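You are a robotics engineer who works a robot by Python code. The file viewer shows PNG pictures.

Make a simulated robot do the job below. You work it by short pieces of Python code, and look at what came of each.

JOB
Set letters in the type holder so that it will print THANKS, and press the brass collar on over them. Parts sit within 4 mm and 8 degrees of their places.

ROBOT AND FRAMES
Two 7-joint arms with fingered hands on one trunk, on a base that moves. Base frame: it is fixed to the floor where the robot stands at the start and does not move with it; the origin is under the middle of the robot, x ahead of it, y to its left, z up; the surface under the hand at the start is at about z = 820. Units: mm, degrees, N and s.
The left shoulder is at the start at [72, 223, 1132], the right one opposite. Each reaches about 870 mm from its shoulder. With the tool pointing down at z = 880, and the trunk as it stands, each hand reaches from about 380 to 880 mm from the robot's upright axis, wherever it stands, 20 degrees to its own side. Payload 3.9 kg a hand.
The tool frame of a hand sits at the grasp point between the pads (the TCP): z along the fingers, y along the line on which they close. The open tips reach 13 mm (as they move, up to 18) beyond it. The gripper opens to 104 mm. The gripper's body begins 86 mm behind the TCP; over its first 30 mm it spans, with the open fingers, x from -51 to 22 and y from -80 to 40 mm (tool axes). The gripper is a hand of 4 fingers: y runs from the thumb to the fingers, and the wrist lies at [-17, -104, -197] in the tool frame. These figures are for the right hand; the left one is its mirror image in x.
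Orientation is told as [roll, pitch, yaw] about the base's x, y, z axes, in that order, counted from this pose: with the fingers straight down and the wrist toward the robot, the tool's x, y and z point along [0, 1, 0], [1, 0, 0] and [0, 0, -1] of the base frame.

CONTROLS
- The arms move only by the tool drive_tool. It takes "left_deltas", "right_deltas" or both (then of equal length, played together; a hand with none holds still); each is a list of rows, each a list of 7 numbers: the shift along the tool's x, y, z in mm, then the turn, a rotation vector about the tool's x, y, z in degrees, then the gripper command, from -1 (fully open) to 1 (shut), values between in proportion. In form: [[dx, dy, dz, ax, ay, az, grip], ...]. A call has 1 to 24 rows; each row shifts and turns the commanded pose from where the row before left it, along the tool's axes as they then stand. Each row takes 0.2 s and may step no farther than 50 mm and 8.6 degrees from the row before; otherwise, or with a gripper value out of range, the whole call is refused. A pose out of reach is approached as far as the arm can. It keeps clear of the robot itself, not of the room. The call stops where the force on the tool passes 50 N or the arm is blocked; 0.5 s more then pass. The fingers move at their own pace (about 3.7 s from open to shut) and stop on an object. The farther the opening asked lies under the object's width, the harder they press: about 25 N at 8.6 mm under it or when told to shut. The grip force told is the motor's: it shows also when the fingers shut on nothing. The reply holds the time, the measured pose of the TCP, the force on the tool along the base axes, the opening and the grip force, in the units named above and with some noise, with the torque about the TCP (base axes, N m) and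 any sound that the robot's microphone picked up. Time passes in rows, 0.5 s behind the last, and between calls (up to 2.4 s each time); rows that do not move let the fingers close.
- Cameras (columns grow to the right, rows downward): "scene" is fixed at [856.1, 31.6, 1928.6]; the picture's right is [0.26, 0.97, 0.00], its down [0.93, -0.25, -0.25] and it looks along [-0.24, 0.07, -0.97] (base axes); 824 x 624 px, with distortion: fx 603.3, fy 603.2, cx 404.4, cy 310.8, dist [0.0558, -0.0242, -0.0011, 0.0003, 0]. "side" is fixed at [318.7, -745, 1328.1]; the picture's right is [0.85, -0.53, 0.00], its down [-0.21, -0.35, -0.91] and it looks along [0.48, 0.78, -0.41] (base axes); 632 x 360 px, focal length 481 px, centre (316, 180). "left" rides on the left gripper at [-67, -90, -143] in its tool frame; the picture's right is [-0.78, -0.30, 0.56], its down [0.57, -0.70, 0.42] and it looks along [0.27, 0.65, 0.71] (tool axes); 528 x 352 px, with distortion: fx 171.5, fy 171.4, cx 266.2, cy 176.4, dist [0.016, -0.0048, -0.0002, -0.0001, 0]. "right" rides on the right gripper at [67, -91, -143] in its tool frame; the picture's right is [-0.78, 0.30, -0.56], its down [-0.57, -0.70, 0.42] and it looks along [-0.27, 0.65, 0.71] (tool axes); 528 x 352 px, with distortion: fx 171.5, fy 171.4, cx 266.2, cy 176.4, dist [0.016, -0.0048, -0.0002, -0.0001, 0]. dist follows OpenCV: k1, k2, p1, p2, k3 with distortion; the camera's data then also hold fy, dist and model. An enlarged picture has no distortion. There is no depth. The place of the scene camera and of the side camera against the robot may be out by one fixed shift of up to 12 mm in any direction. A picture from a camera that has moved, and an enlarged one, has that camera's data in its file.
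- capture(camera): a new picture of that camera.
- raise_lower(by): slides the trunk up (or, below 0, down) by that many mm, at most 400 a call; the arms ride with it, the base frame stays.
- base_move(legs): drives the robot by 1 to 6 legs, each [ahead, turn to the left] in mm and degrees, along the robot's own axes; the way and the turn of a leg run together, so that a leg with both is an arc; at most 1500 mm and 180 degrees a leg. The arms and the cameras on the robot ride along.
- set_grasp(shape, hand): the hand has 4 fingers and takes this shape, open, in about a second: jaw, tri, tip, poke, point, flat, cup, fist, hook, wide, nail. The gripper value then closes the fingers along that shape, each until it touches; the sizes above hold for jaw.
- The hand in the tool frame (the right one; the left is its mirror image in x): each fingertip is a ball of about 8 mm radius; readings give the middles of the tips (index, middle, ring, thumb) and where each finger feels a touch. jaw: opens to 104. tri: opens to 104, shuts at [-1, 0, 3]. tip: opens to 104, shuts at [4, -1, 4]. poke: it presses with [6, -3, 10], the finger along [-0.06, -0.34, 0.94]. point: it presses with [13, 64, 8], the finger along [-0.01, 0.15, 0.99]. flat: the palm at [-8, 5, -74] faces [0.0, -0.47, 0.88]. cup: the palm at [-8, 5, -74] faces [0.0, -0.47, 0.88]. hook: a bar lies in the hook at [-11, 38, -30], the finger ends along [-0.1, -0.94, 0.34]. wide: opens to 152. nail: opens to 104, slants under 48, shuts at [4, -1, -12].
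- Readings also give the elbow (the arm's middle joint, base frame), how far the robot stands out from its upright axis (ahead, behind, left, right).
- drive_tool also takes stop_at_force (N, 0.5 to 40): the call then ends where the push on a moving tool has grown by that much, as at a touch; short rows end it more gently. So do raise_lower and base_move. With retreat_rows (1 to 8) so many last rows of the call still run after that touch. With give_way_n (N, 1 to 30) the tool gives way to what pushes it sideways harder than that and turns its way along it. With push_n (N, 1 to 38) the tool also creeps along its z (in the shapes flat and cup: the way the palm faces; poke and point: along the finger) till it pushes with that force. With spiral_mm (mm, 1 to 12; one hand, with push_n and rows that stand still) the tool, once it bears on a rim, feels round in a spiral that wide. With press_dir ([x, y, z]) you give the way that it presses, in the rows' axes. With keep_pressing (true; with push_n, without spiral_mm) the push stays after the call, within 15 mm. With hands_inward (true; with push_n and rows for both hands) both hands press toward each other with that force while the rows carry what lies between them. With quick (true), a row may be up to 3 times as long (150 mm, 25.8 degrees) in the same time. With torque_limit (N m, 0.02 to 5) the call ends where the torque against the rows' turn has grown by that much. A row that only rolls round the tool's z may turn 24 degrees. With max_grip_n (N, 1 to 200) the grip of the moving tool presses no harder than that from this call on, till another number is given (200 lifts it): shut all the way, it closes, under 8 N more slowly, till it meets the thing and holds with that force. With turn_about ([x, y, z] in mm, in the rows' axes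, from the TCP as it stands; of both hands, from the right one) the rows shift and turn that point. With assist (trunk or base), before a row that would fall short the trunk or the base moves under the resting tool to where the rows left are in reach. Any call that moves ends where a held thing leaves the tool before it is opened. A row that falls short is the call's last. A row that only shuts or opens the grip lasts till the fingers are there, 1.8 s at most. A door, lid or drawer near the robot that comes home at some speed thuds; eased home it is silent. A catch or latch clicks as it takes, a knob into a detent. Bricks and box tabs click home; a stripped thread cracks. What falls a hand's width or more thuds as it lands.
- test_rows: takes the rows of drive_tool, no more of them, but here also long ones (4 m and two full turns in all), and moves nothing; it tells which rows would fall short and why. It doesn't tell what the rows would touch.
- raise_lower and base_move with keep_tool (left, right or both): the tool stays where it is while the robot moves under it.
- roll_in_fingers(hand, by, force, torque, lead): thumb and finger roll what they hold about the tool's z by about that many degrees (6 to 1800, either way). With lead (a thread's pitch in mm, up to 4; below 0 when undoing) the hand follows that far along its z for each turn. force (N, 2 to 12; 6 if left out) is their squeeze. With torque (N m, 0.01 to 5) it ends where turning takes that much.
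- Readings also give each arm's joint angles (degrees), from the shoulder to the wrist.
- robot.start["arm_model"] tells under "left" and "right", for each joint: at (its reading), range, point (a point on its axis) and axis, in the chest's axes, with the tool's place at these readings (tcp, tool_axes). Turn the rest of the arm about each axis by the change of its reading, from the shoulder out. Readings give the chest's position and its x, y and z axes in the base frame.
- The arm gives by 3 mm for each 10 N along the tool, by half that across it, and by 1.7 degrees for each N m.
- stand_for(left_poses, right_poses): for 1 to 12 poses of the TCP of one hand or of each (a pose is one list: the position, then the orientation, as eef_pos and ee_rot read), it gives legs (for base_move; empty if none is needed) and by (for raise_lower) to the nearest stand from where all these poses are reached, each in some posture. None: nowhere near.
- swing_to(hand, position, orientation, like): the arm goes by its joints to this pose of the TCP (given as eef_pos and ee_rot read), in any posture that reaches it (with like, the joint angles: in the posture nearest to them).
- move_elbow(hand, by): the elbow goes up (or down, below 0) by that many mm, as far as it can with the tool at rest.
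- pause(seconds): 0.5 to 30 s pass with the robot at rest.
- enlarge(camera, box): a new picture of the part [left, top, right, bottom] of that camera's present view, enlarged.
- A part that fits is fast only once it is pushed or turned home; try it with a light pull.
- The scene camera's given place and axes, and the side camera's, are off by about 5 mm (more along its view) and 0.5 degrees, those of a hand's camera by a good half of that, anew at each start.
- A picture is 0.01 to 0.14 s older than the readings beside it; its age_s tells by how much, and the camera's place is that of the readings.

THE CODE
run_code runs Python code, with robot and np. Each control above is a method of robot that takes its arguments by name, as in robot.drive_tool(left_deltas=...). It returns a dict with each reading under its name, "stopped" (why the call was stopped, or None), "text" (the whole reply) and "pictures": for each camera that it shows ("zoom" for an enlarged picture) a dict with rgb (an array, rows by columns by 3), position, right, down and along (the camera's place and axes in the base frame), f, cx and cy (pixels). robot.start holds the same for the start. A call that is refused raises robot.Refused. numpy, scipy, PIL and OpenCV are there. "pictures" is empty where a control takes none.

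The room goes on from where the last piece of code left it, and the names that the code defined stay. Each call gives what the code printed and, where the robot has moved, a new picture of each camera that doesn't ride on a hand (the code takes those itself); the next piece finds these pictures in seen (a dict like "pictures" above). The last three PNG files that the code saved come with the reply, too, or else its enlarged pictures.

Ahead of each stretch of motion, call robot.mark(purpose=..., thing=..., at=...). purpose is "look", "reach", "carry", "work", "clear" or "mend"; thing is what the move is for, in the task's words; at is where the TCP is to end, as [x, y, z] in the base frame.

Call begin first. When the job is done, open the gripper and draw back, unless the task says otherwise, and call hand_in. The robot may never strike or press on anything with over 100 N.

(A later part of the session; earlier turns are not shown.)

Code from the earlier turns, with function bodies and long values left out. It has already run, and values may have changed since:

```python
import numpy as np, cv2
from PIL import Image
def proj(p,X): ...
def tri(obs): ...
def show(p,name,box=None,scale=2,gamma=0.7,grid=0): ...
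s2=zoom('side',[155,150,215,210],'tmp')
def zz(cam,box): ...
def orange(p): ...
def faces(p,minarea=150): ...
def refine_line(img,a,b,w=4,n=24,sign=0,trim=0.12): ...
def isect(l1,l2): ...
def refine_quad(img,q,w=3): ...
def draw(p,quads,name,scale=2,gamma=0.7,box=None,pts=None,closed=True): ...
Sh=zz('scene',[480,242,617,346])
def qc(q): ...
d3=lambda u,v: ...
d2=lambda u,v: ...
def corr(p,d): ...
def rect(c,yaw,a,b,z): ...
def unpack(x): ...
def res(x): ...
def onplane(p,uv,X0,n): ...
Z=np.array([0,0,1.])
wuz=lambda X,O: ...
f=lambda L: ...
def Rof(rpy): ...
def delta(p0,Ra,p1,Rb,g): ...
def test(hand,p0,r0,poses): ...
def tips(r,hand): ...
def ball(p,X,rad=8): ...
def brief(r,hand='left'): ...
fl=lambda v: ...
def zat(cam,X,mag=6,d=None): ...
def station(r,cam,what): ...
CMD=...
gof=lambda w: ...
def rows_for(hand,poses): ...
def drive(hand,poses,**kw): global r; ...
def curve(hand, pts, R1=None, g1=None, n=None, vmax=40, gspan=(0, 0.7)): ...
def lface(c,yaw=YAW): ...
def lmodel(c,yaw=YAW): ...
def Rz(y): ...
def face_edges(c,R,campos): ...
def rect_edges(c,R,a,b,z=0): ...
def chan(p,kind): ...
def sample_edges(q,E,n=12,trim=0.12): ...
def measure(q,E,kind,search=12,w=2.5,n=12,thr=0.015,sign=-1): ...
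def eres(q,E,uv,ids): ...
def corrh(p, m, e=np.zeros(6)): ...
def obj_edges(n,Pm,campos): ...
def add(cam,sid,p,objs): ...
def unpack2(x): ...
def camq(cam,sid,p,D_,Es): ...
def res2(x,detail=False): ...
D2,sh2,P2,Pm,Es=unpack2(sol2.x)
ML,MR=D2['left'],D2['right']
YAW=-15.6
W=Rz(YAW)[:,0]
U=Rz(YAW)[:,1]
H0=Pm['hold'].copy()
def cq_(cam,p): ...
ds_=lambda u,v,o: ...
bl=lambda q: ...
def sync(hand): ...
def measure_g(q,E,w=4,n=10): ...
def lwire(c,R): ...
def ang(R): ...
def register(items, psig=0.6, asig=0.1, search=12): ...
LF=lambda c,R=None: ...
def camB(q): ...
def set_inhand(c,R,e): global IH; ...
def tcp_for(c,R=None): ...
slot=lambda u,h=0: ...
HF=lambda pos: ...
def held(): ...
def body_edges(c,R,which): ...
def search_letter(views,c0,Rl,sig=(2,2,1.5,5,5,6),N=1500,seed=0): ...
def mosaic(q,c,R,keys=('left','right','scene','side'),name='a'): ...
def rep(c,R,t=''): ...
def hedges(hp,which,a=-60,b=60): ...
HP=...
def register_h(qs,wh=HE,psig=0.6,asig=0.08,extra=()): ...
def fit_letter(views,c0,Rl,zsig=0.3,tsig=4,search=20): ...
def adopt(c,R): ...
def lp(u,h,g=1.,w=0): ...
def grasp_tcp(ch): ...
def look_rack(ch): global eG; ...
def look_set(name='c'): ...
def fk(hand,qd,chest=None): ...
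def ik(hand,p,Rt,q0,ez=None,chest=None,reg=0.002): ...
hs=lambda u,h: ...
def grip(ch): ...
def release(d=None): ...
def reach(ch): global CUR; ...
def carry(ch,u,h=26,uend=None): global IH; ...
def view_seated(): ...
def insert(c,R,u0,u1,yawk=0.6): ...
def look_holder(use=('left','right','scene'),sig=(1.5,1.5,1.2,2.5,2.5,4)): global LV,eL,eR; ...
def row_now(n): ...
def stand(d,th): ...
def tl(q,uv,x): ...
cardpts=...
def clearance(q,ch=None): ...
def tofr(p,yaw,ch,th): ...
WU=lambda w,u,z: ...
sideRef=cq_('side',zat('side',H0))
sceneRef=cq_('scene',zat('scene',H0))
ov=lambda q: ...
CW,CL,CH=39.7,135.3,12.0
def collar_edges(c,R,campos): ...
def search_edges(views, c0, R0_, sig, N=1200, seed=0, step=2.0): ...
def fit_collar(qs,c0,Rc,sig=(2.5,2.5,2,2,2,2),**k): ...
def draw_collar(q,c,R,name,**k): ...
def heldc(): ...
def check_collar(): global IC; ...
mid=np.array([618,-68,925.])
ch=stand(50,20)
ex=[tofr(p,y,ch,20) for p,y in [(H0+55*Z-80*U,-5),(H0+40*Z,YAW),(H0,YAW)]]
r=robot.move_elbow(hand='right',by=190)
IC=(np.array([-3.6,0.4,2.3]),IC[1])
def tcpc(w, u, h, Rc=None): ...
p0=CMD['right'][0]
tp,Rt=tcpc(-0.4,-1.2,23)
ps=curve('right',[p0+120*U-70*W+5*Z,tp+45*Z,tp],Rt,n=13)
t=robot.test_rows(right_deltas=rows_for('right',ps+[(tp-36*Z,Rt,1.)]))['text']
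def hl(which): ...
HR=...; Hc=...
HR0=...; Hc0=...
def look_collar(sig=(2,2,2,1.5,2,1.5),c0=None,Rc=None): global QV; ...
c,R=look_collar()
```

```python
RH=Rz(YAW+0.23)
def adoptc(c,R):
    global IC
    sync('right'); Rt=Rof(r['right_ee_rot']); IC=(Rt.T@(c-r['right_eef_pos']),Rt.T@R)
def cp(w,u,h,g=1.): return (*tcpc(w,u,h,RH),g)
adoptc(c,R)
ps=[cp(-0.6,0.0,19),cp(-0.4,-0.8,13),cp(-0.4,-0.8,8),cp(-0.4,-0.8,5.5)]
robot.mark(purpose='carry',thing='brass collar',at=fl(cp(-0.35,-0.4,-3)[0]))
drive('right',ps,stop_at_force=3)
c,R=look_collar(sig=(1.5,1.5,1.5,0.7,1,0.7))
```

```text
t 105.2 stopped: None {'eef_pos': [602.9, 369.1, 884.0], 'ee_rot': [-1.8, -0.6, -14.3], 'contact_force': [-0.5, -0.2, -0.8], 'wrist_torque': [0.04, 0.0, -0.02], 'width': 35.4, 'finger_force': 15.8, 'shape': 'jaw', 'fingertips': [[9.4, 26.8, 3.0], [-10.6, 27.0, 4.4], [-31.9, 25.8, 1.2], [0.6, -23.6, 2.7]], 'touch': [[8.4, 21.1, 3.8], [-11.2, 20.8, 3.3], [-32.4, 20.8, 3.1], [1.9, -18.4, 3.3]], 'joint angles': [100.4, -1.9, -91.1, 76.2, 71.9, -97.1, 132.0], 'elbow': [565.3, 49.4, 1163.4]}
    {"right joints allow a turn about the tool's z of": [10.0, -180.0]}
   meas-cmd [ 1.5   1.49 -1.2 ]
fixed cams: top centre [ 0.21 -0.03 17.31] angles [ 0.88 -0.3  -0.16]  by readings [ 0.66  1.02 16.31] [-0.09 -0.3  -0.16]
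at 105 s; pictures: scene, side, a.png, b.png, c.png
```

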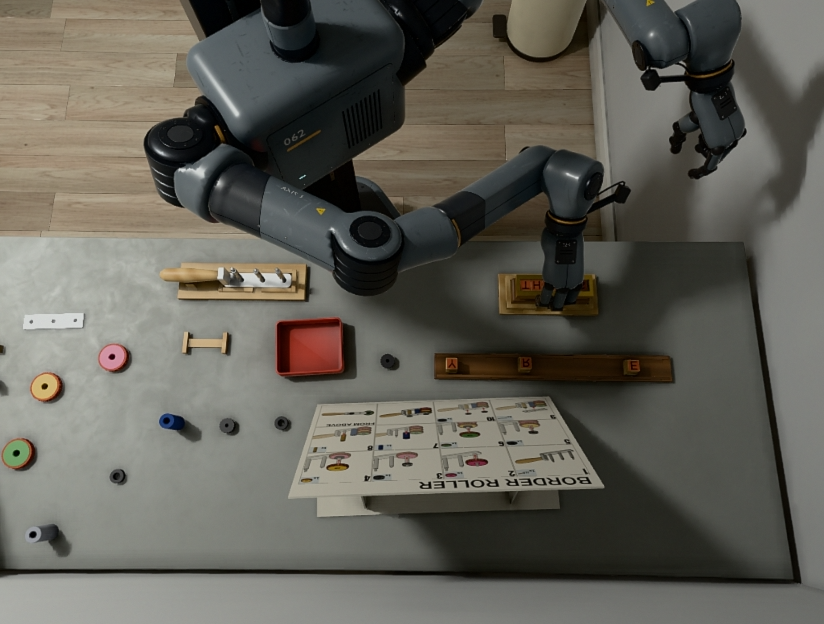

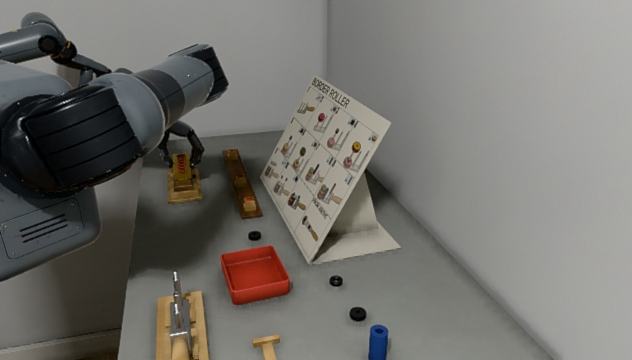

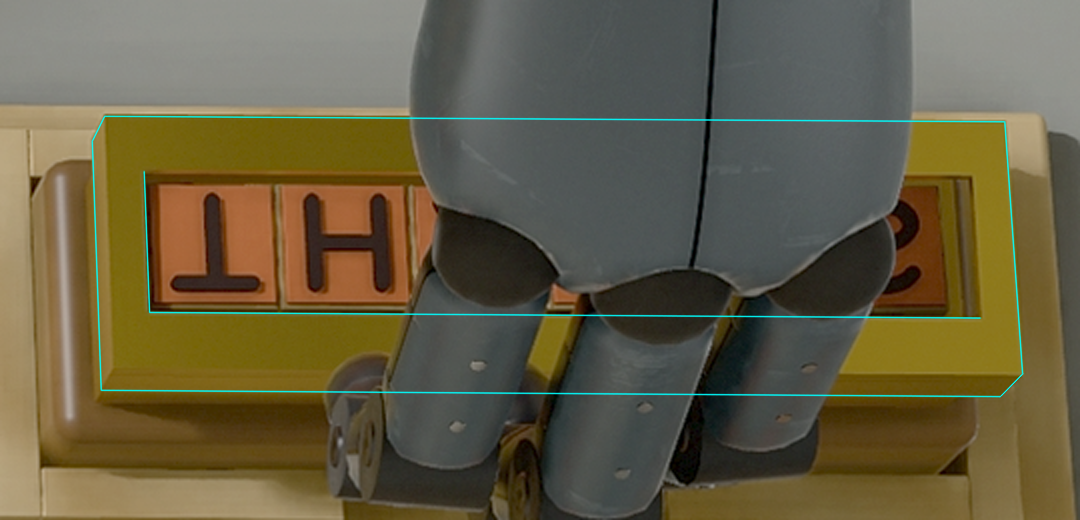

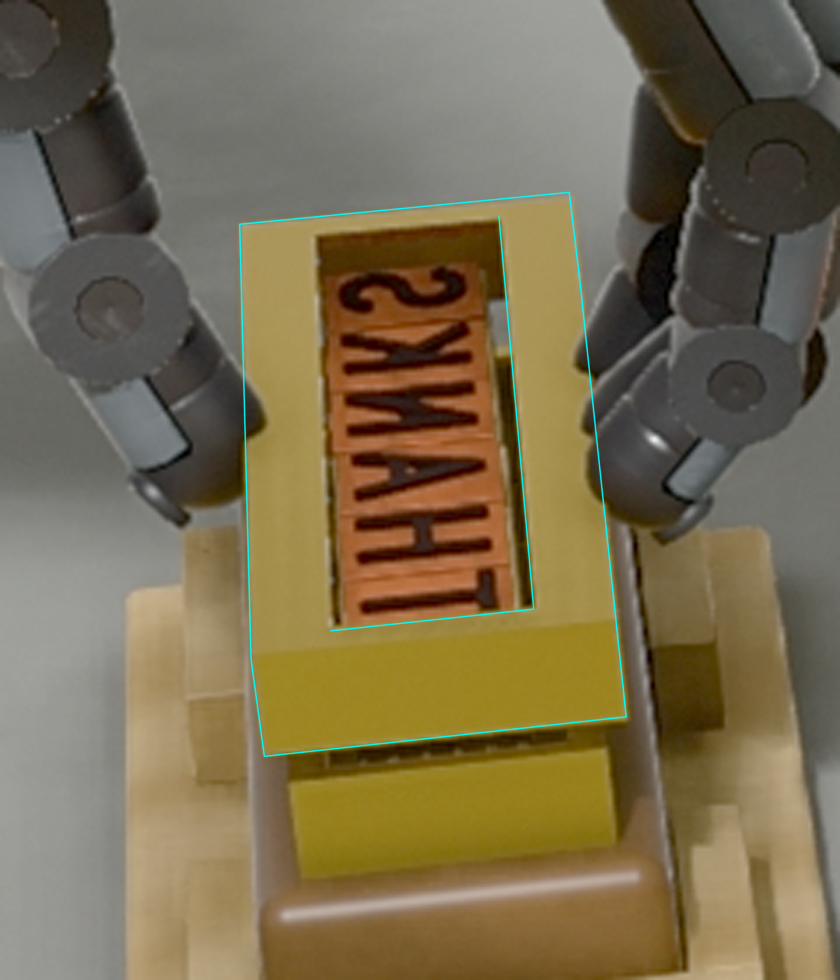

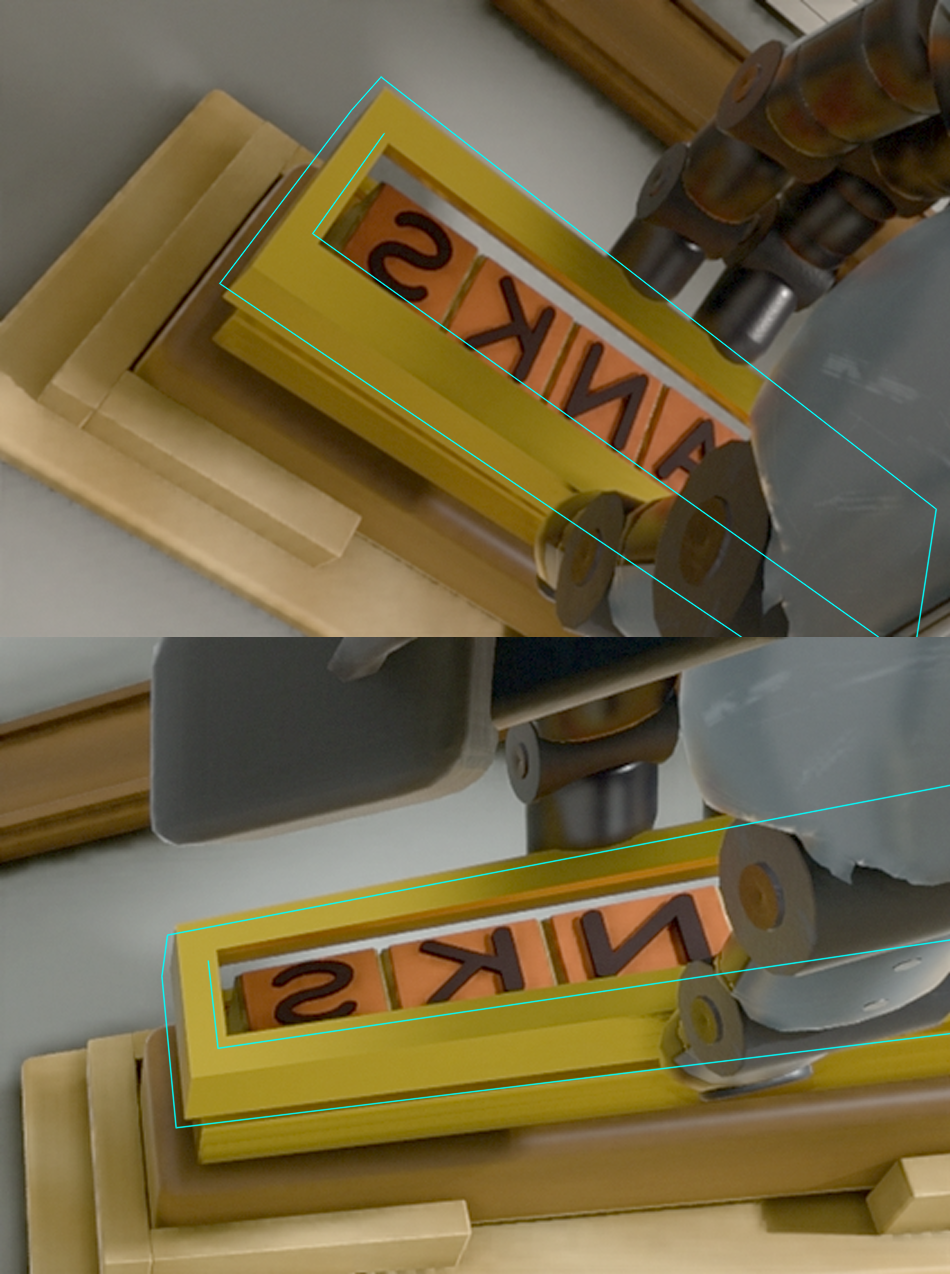

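```python
adoptc(c,R)
ps=[cp(-0.35,-0.7,4.3),cp(-0.35,-0.7,2.5),cp(-0.35,-0.6,0.8),cp(-0.35,-0.5,-0.7),cp(-0.35,-0.5,-2.2),cp(-0.35,-0.5,-4),cp(-0.35,-0.5,-6),cp(-0.35,-0.5,-8)]
robot.mark(purpose='work',thing='brass collar',at=fl(ps[-1][0]))
drive('right',ps,stop_at_force=6)
c,R=look_collar(sig=(1.5,1.5,2,1.2,1.5,0.7))
```

```text
t 107.3 stopped: None {'eef_pos': [602.6, 368.9, 871.1], 'ee_rot': [-2.7, -0.4, -13.8], 'contact_force': [0.1, 1.0, -1.9], 'wrist_torque': [0.01, -0.01, 0.01], 'width': 35.7, 'finger_force': 15.9, 'shape': 'jaw', 'fingertips': [[9.4, 26.8, 3.0], [-10.6, 27.0, 4.4], [-31.9, 25.1, 1.3], [0.6, -23.6, 2.7]], 'touch': [[8.8, 21.6, 3.5], [-11.0, 21.4, 3.3], [-30.9, 21.2, 3.9], [1.6, -17.7, 2.9]], 'joint angles': [99.4, -3.1, -92.1, 74.9, 71.4, -96.6, 131.2], 'elbow': [560.1, 51.1, 1154.1]}
    {"right joints allow a turn about the tool's z of": [10.0, -180.0]}
   meas-cmd [0.36 0.07 0.44]
fixed cams: top centre [-0.49 -0.88  4.24] angles [1.37 0.7  0.27]  by readings [-0.01 -0.33  4.45] [-0.02 -0.12  0.33]
at 107 s; pictures: scene, side, a.png, b.png, c.png
```

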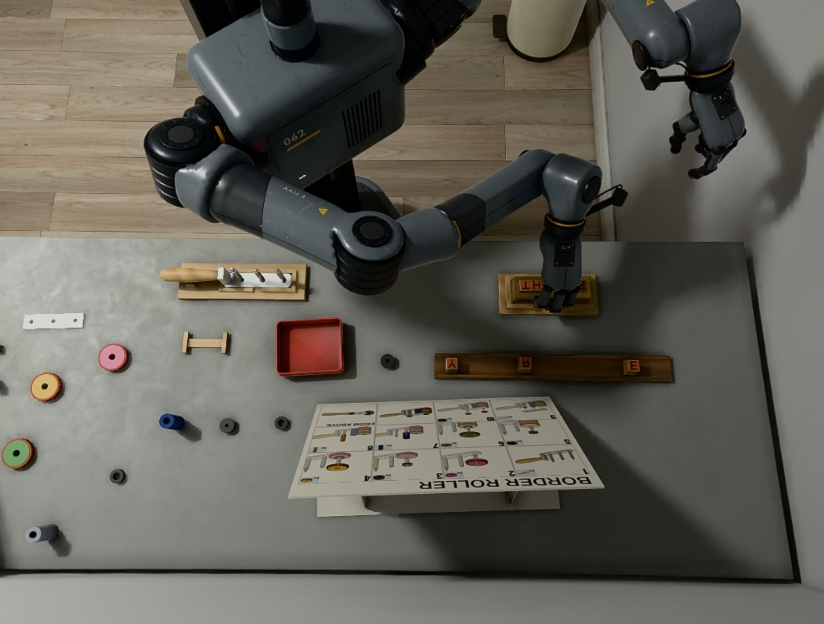

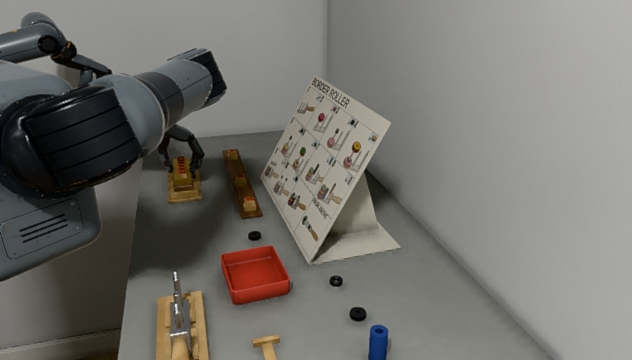

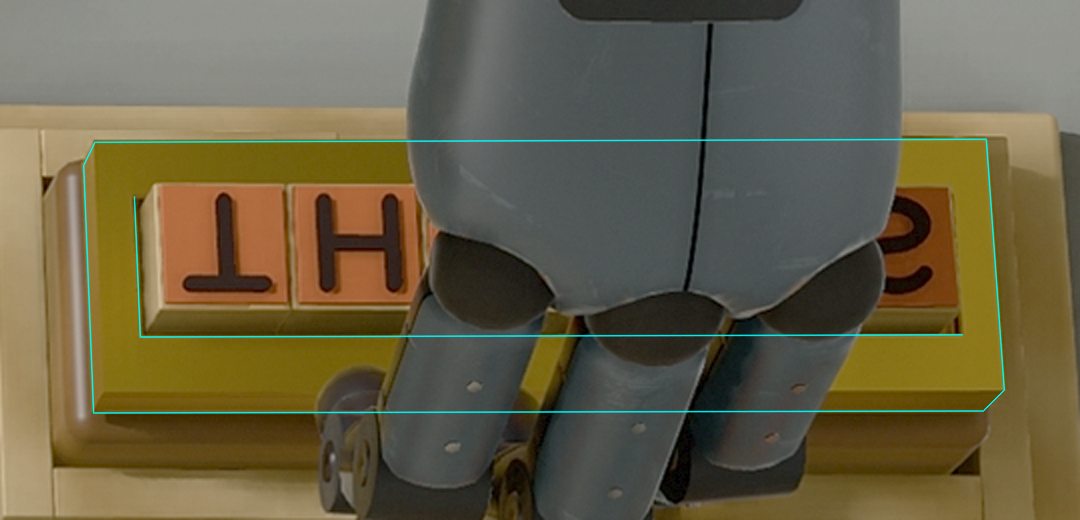

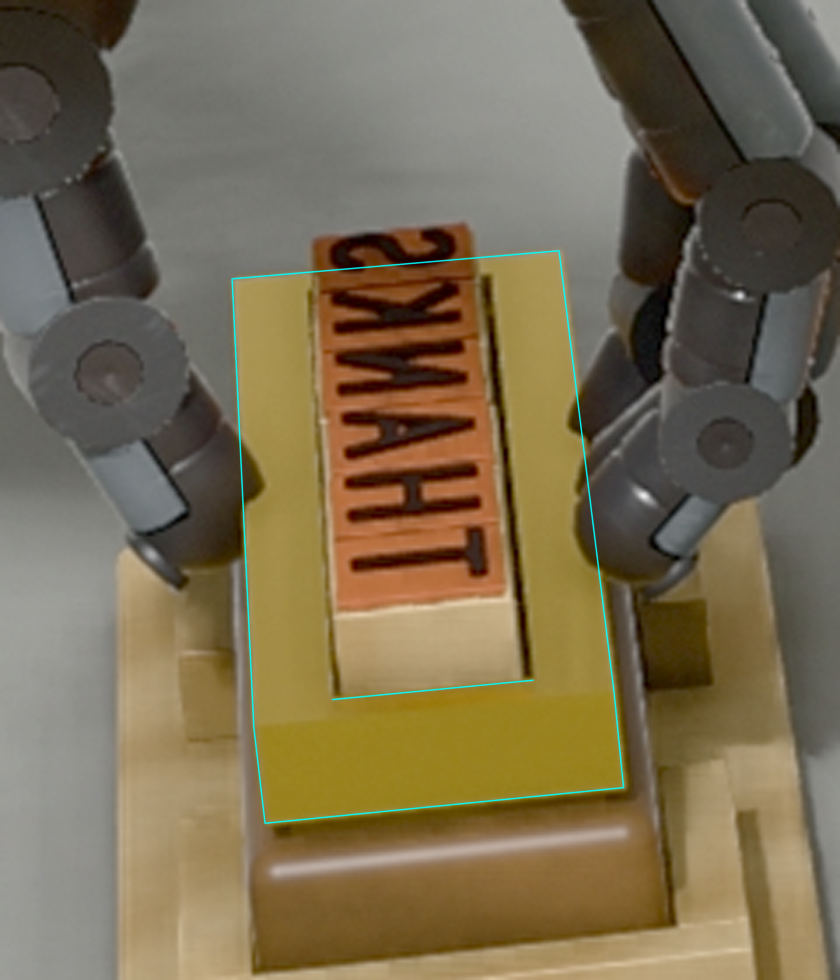

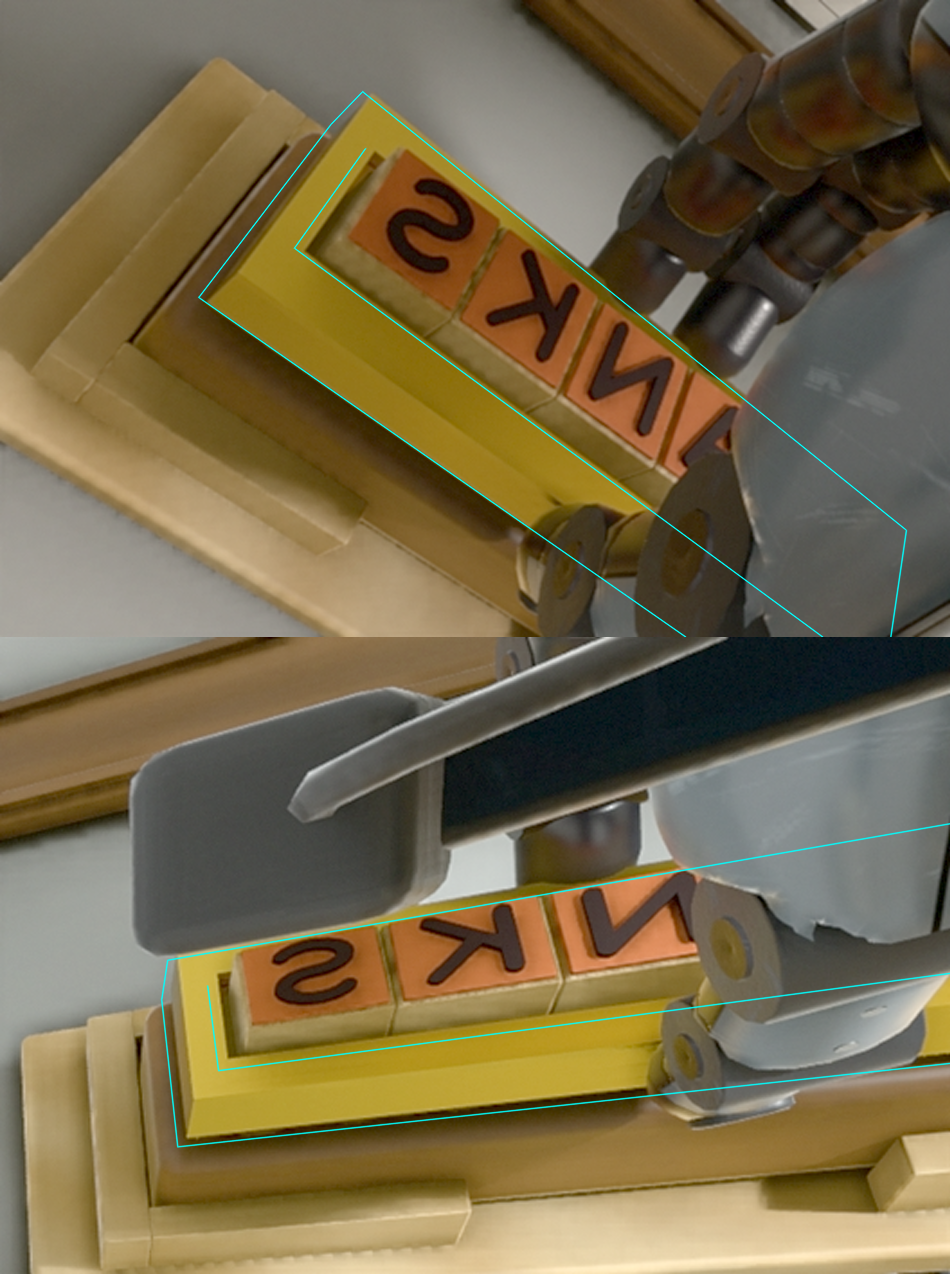

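```python
sync('right'); p0,Rt,_=CMD['right']
robot.mark(purpose='work',thing='brass collar',at=fl(p0-3*Z))
drive('right',[(p0,Rt,1.)]*9,push_n=22,max_grip_n=24,press_dir=fl(Rt.T@-Z)); print(r['text'])
c,R=look_collar(sig=(0.7,0.7,1.5,1,1.5,0.5),c0=H0-0.4*W-0.5*U+2.8*Z,Rc=RH)
```

```text
t 109.5 stopped: None {'eef_pos': [602.0, 368.3, 867.3], 'ee_rot': [-2.3, -0.8, -14.0], 'contact_force': [-1.4, 2.2, 20.7], 'mean force': [-1.25, 1.73, 16.54], 'wrist_torque': [-0.04, -0.02, -0.01], 'width': 34.8, 'finger_force': 24.0, 'shape': 'jaw', 'fingertips': [[9.3, 26.2, 3.1], [-10.9, 26.0, 3.8], [-31.9, 25.6, -0.2], [-0.3, -24.3, 3.7]], 'touch': [[9.4, 21.1, 3.2], [-10.7, 20.6, 2.4], [-31.6, 20.3, 1.2], [-0.3, -19.4, 2.1]], 'joint angles': [98.7, -3.7, -92.6, 74.0, 70.5, -96.2, 131.4], 'elbow': [558.5, 54.4, 1152.4]}
    {"right joints allow a turn about the tool's z of": [10.0, -170.0], 'heard': 'snap'}
   meas-cmd [-0.6 -0.6 -3.8]
clock: 109.5
left_eef_pos: [475.8, 612.0, 998.4]
left_ee_rot: [-0.7, -1.2, 21.9]
left_contact_force: [0.6, 0.3, -0.6]
left_mean force: [0.01, 0.06, -0.03]
left_wrist_torque: [0.02, 0.01, 0.0]
left_width: 35.6
left_finger_force: 0.1
left_shape: tip
left_fingertips: [[-8.2, 25.1, 3.8], [10.8, -4.1, -46.4], [30.5, -7.4, -54.2], [0.2, -26.0, 3.2]]
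left_joint angles: [-35.5, 79.8, 43.8, 123.8, 78.2, -65.2, 21.7]
left_elbow: [41.5, 489.6, 1111.0]
right_eef_pos: [602.0, 368.3, 867.3]
right_ee_rot: [-2.3, -0.8, -14.0]
right_contact_force: [-1.4, 2.2, 20.7]
right_mean force: [-1.25, 1.73, 16.54]
right_wrist_torque: [-0.04, -0.02, -0.01]
right_width: 34.8
right_finger_force: 24.0
right_shape: jaw
right_fingertips: [[9.3, 26.2, 3.1], [-10.9, 26.0, 3.8], [-31.9, 25.6, -0.2], [-0.3, -24.3, 3.7]]
right_touch: [[9.4, 21.1, 3.2], [-10.7, 20.6, 2.4], [-31.6, 20.3, 1.2], [-0.3, -19.4, 2.1]]
right_joint angles: [98.7, -3.7, -92.6, 74.0, 70.5, -96.2, 131.4]
right_elbow: [558.5, 54.4, 1152.4]
right joints allow a turn about the tool's z of: [10.0, -170.0]
trunk travel left (down, up): [-583.0, 357.0]
robot x, y, heading: [205.0, 7.1, 19.9]
stands out: [551.0, 240.0, 569.0, 301.0]
chest position: [203.1, 8.4, 1130.9]
chest axes: [[0.9407, 0.3393, 0.0021], [-0.3393, 0.9407, 0.0003], [-0.0019, -0.001, 1.0]]
heard: snap
fixed cams: top centre [-0.33 -0.51  2.09] angles [ 0.38 -0.1   0.1 ]  by readings [-0.4 -0.5  2.8] [0.   0.   0.23]
at 110 s; pictures: scene, side, a.png, b.png, c.png
```

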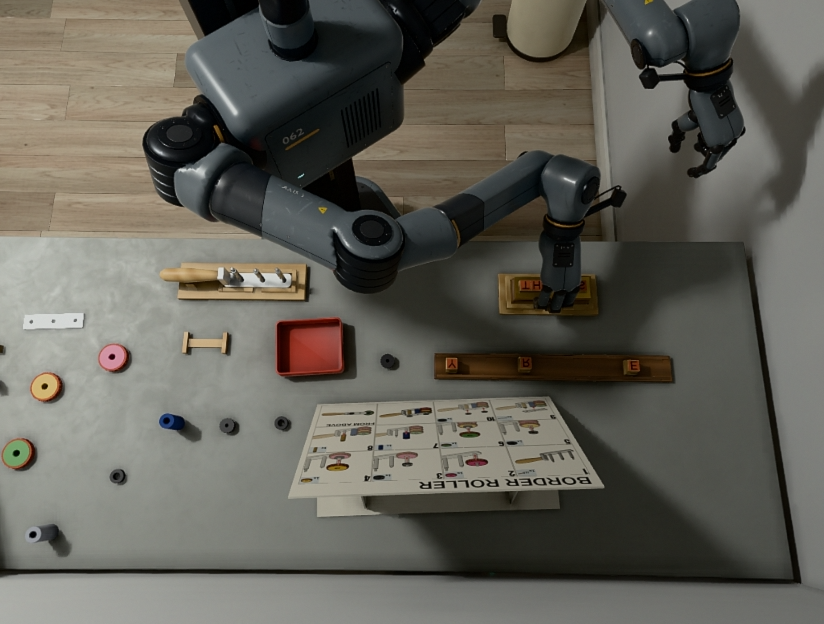

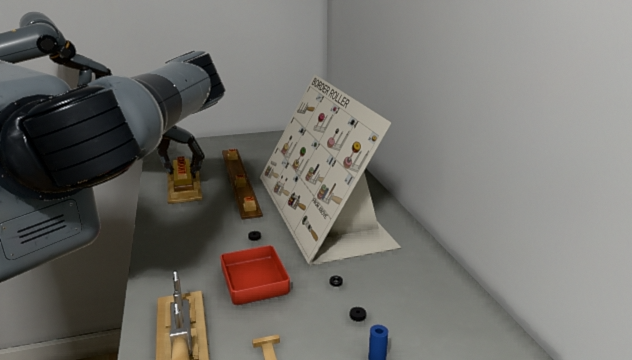

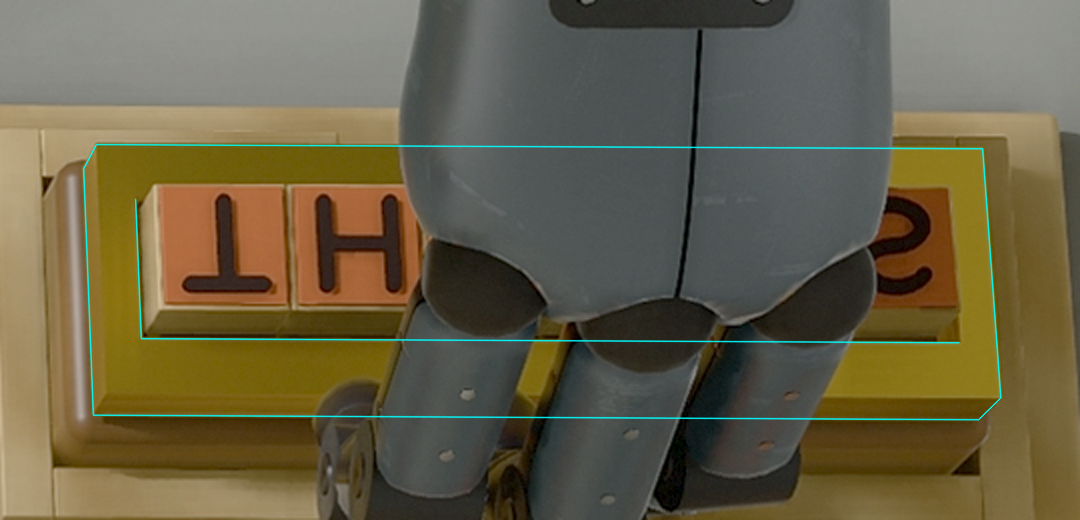

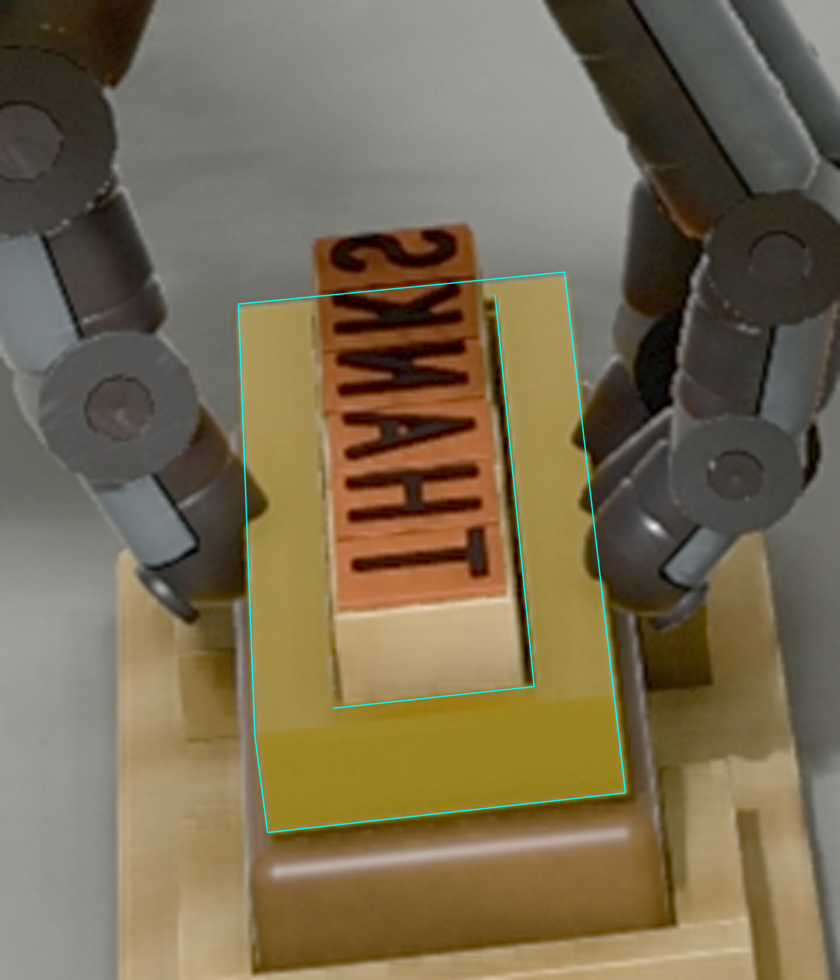

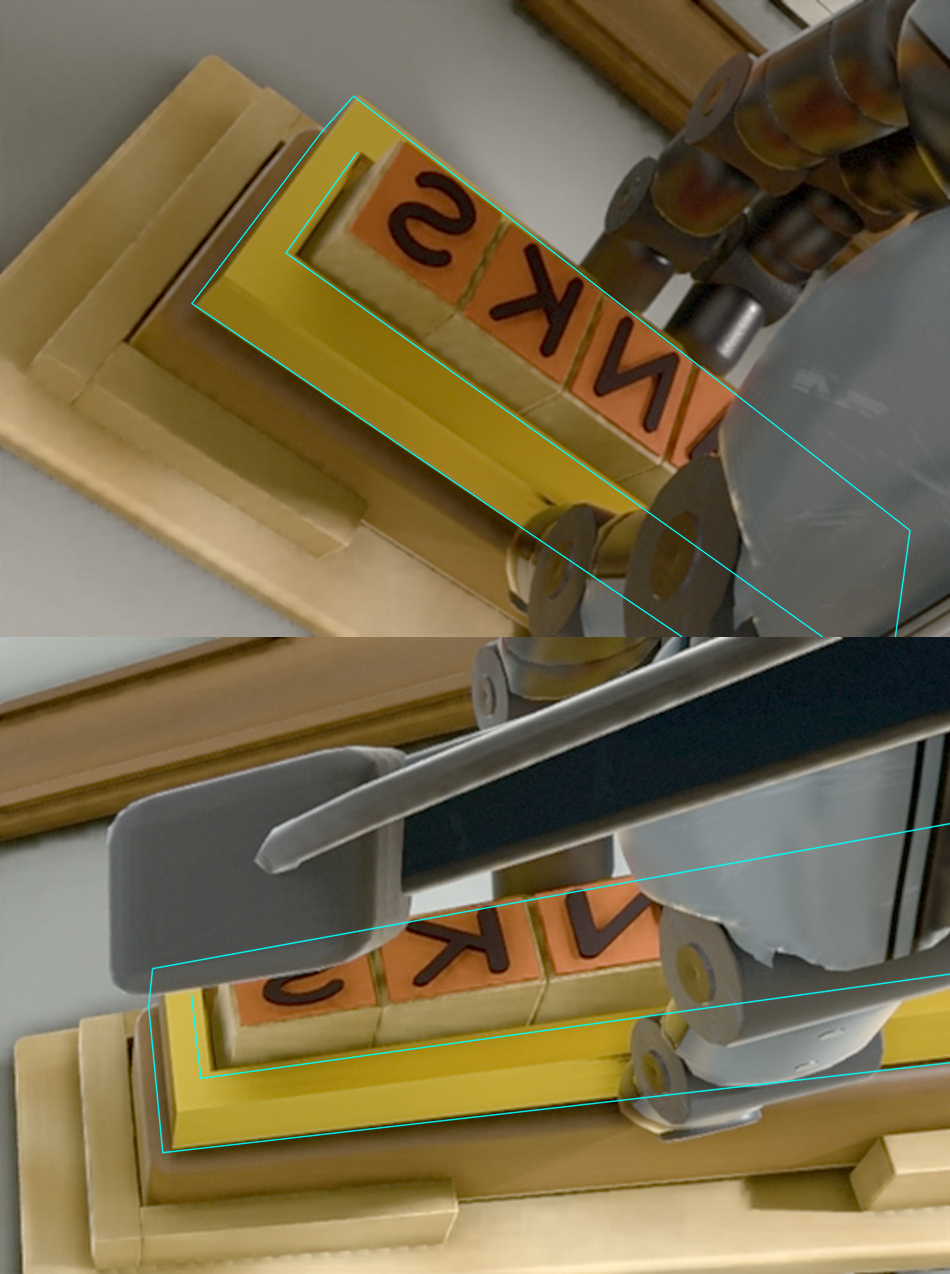

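```python
QH=QV
sync('right'); p0,Rt,_=CMD['right']; pseat=p0.copy()
robot.mark(purpose='work',thing='brass collar',at=fl(p0+4.5*Z))
drive('right',[(p0+z*Z,Rt,1.) for z in(1.5,3,4.5,4.5,4.5,4.5)])
c,R=look_collar(sig=(0.7,0.7,2,1,1.5,0.5),c0=H0-0.4*W-0.5*U+(2.1+max(0,r['right_eef_pos'][2]-pseat[2]-1.5))*Z,Rc=RH)
```

```text
t 110.8 stopped: None {'eef_pos': [602.0, 368.3, 867.7], 'ee_rot': [-2.4, -0.8, -14.0], 'contact_force': [-1.1, 2.8, 14.0], 'mean force': [-0.59, 1.94, 14.0], 'wrist_torque': [-0.03, -0.04, 0.01], 'width': 34.3, 'finger_force': 23.4, 'shape': 'jaw', 'fingertips': [[9.2, 25.8, 3.8], [-10.9, 26.0, 3.8], [-31.9, 25.6, -0.2], [-0.3, -24.3, 3.7]], 'touch': [[8.7, 21.4, 3.5], [-10.8, 21.6, 2.9], [-31.6, 19.8, 2.4], [0.4, -18.3, 3.4]], 'joint angles': [98.6, -3.6, -92.4, 74.2, 70.5, -96.4, 131.3], 'elbow': [558.5, 54.4, 1152.4]}
    {"right joints allow a turn about the tool's z of": [10.0, -180.0]}
   meas-cmd [ 0.   0.  -4.1]
fixed cams: top centre [-0.27 -0.51  2.1 ] angles [ 0.39 -0.23  0.1 ]  by readings [-0.4 -0.5  2.1] [0.   0.   0.23]
at 111 s; pictures: scene, side, a.png, b.png, c.png
```

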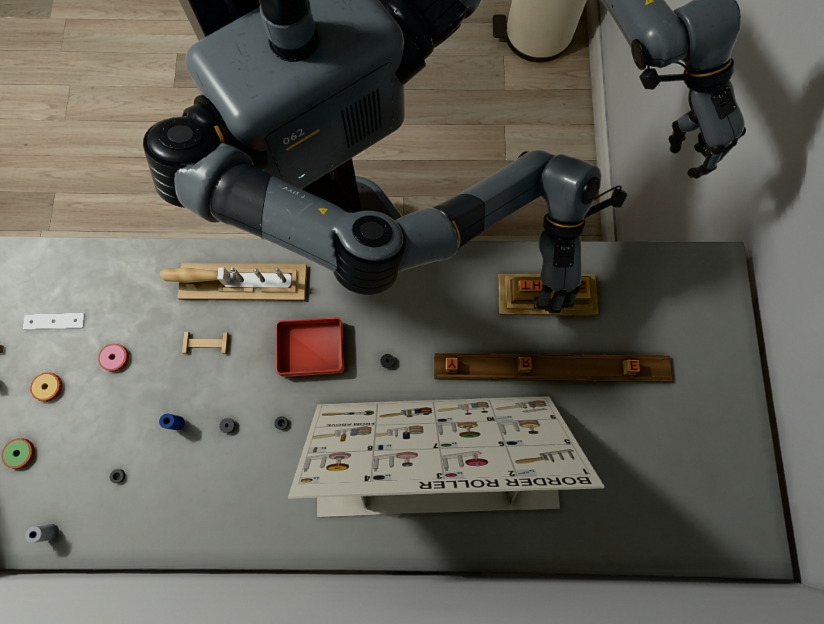

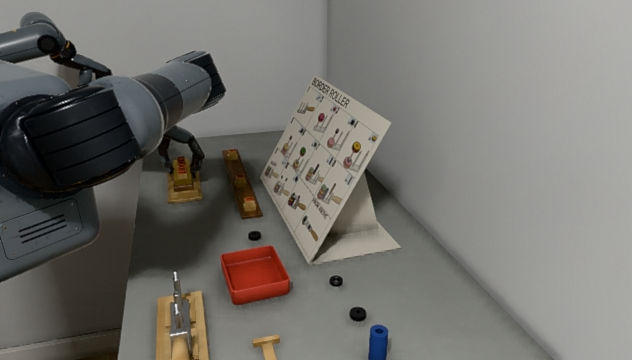

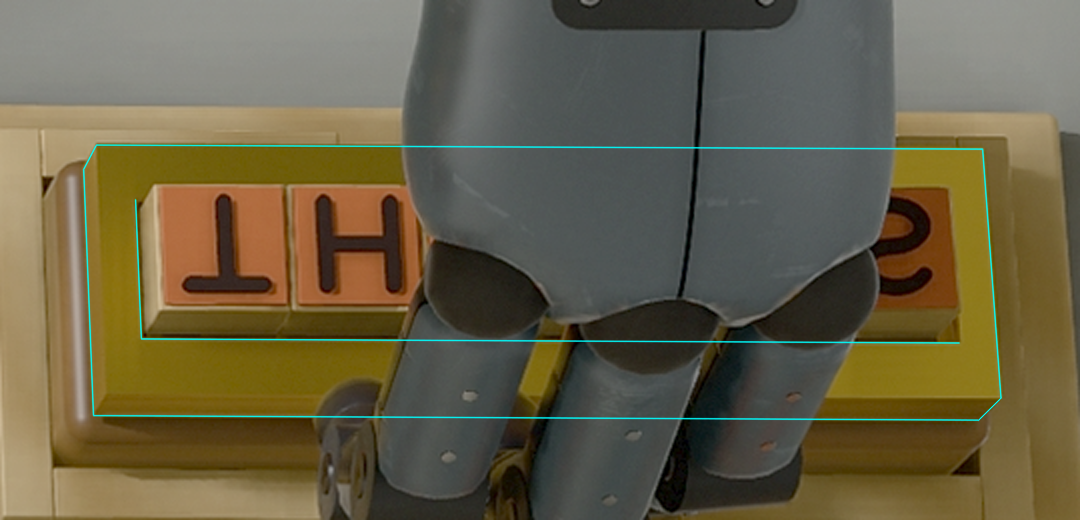

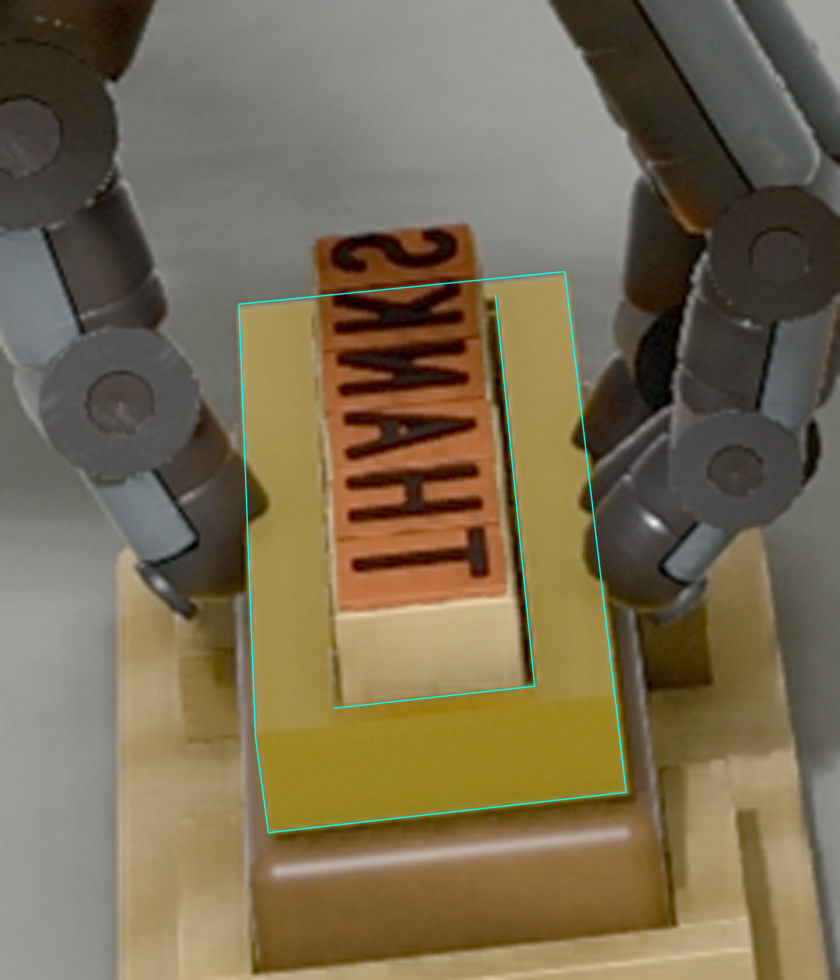

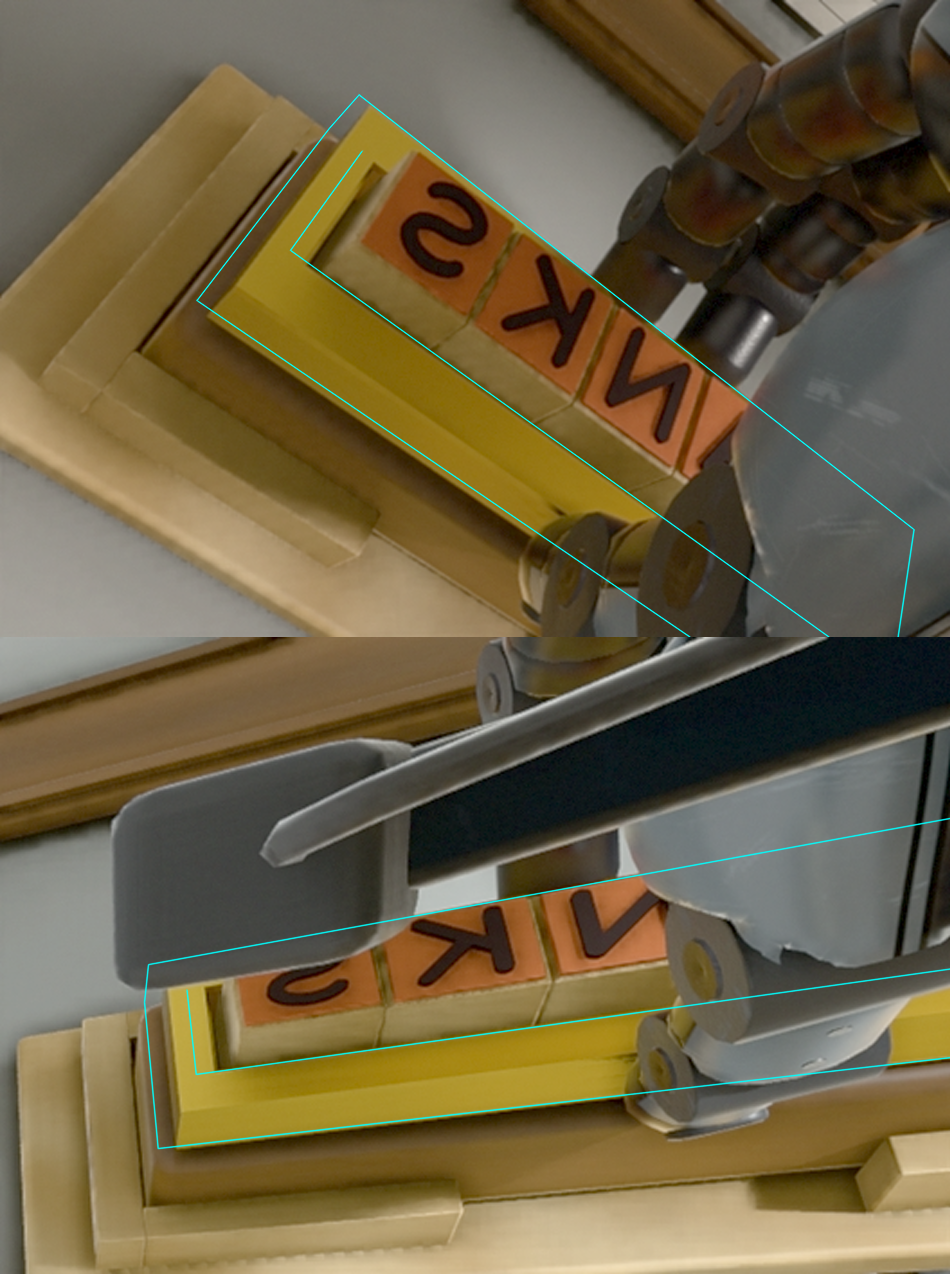

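```python
sync('right'); p0,Rt,_=CMD['right']
robot.mark(purpose='work',thing='brass collar',at=fl(p0+4.5*Z))
drive('right',[(p0+z*Z,Rt,1.) for z in(3.5,7,9.5,11.2,12.5,12.5,12.5,12.5)])
c,R=look_collar(sig=(1,1,2,1.2,1.5,0.5),c0=H0-0.4*W-0.5*U+(2.1+max(0,r['right_eef_pos'][2]-pseat[2]-2))*Z,Rc=RH)
for i in(0,1,5):
    for nm,Q,h in(('before',QH,0),('pulled',QV,wuz(c,H0)[2]-2.1)):
        c_,R_=fit_letter([(Q['scene'],[]),(Q['side'],[])],slot(-51.4+20.05*i,h)-0.4*W,Rz(YAW),zsig=1.5,tsig=0.2,search=5); print('THANKS'[i],nm,wuz(c_,H0))
```

```text
t 112.5 stopped: None {'eef_pos': [602.0, 367.5, 872.6], 'ee_rot': [-2.7, -0.5, -14.0], 'contact_force': [0.9, 1.1, -4.2], 'mean force': [0.43, 0.8, -3.78], 'wrist_torque': [0.02, 0.0, -0.07], 'width': 33.4, 'finger_force': 24.8, 'shape': 'jaw', 'fingertips': [[9.2, 25.8, 3.8], [-11.3, 27.3, 4.1], [-31.9, 24.3, 0.0], [-0.3, -24.3, 3.7]], 'touch': [[9.3, 21.9, 4.8], [-10.7, 21.1, 3.8], [-30.9, 21.4, 5.0], [-0.3, -18.2, 3.1]], 'joint angles': [99.0, -3.0, -91.6, 75.1, 70.9, -97.2, 131.2], 'elbow': [560.4, 50.0, 1152.6]}
    {"right joints allow a turn about the tool's z of": [10.0, -180.0]}
   meas-cmd [ 0.  -0.8 -7.6]
fixed cams: top centre [-0.53 -1.28  4.44] angles [2.18 0.17 0.1 ]  by readings [-0.4 -0.5  5.4] [0.   0.   0.23]
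T before [ -0.29 -51.57  13.13]
T pulled [  0.99 -53.83  18.83]
H before [ -0.34 -31.6   13.28]
H pulled [ -0.43 -33.21  15.04]
S before [-0.65 48.86 13.23]
S pulled [-0.72 47.27 18.06]
at 113 s; pictures: scene, side, a.png, b.png, c.png
```

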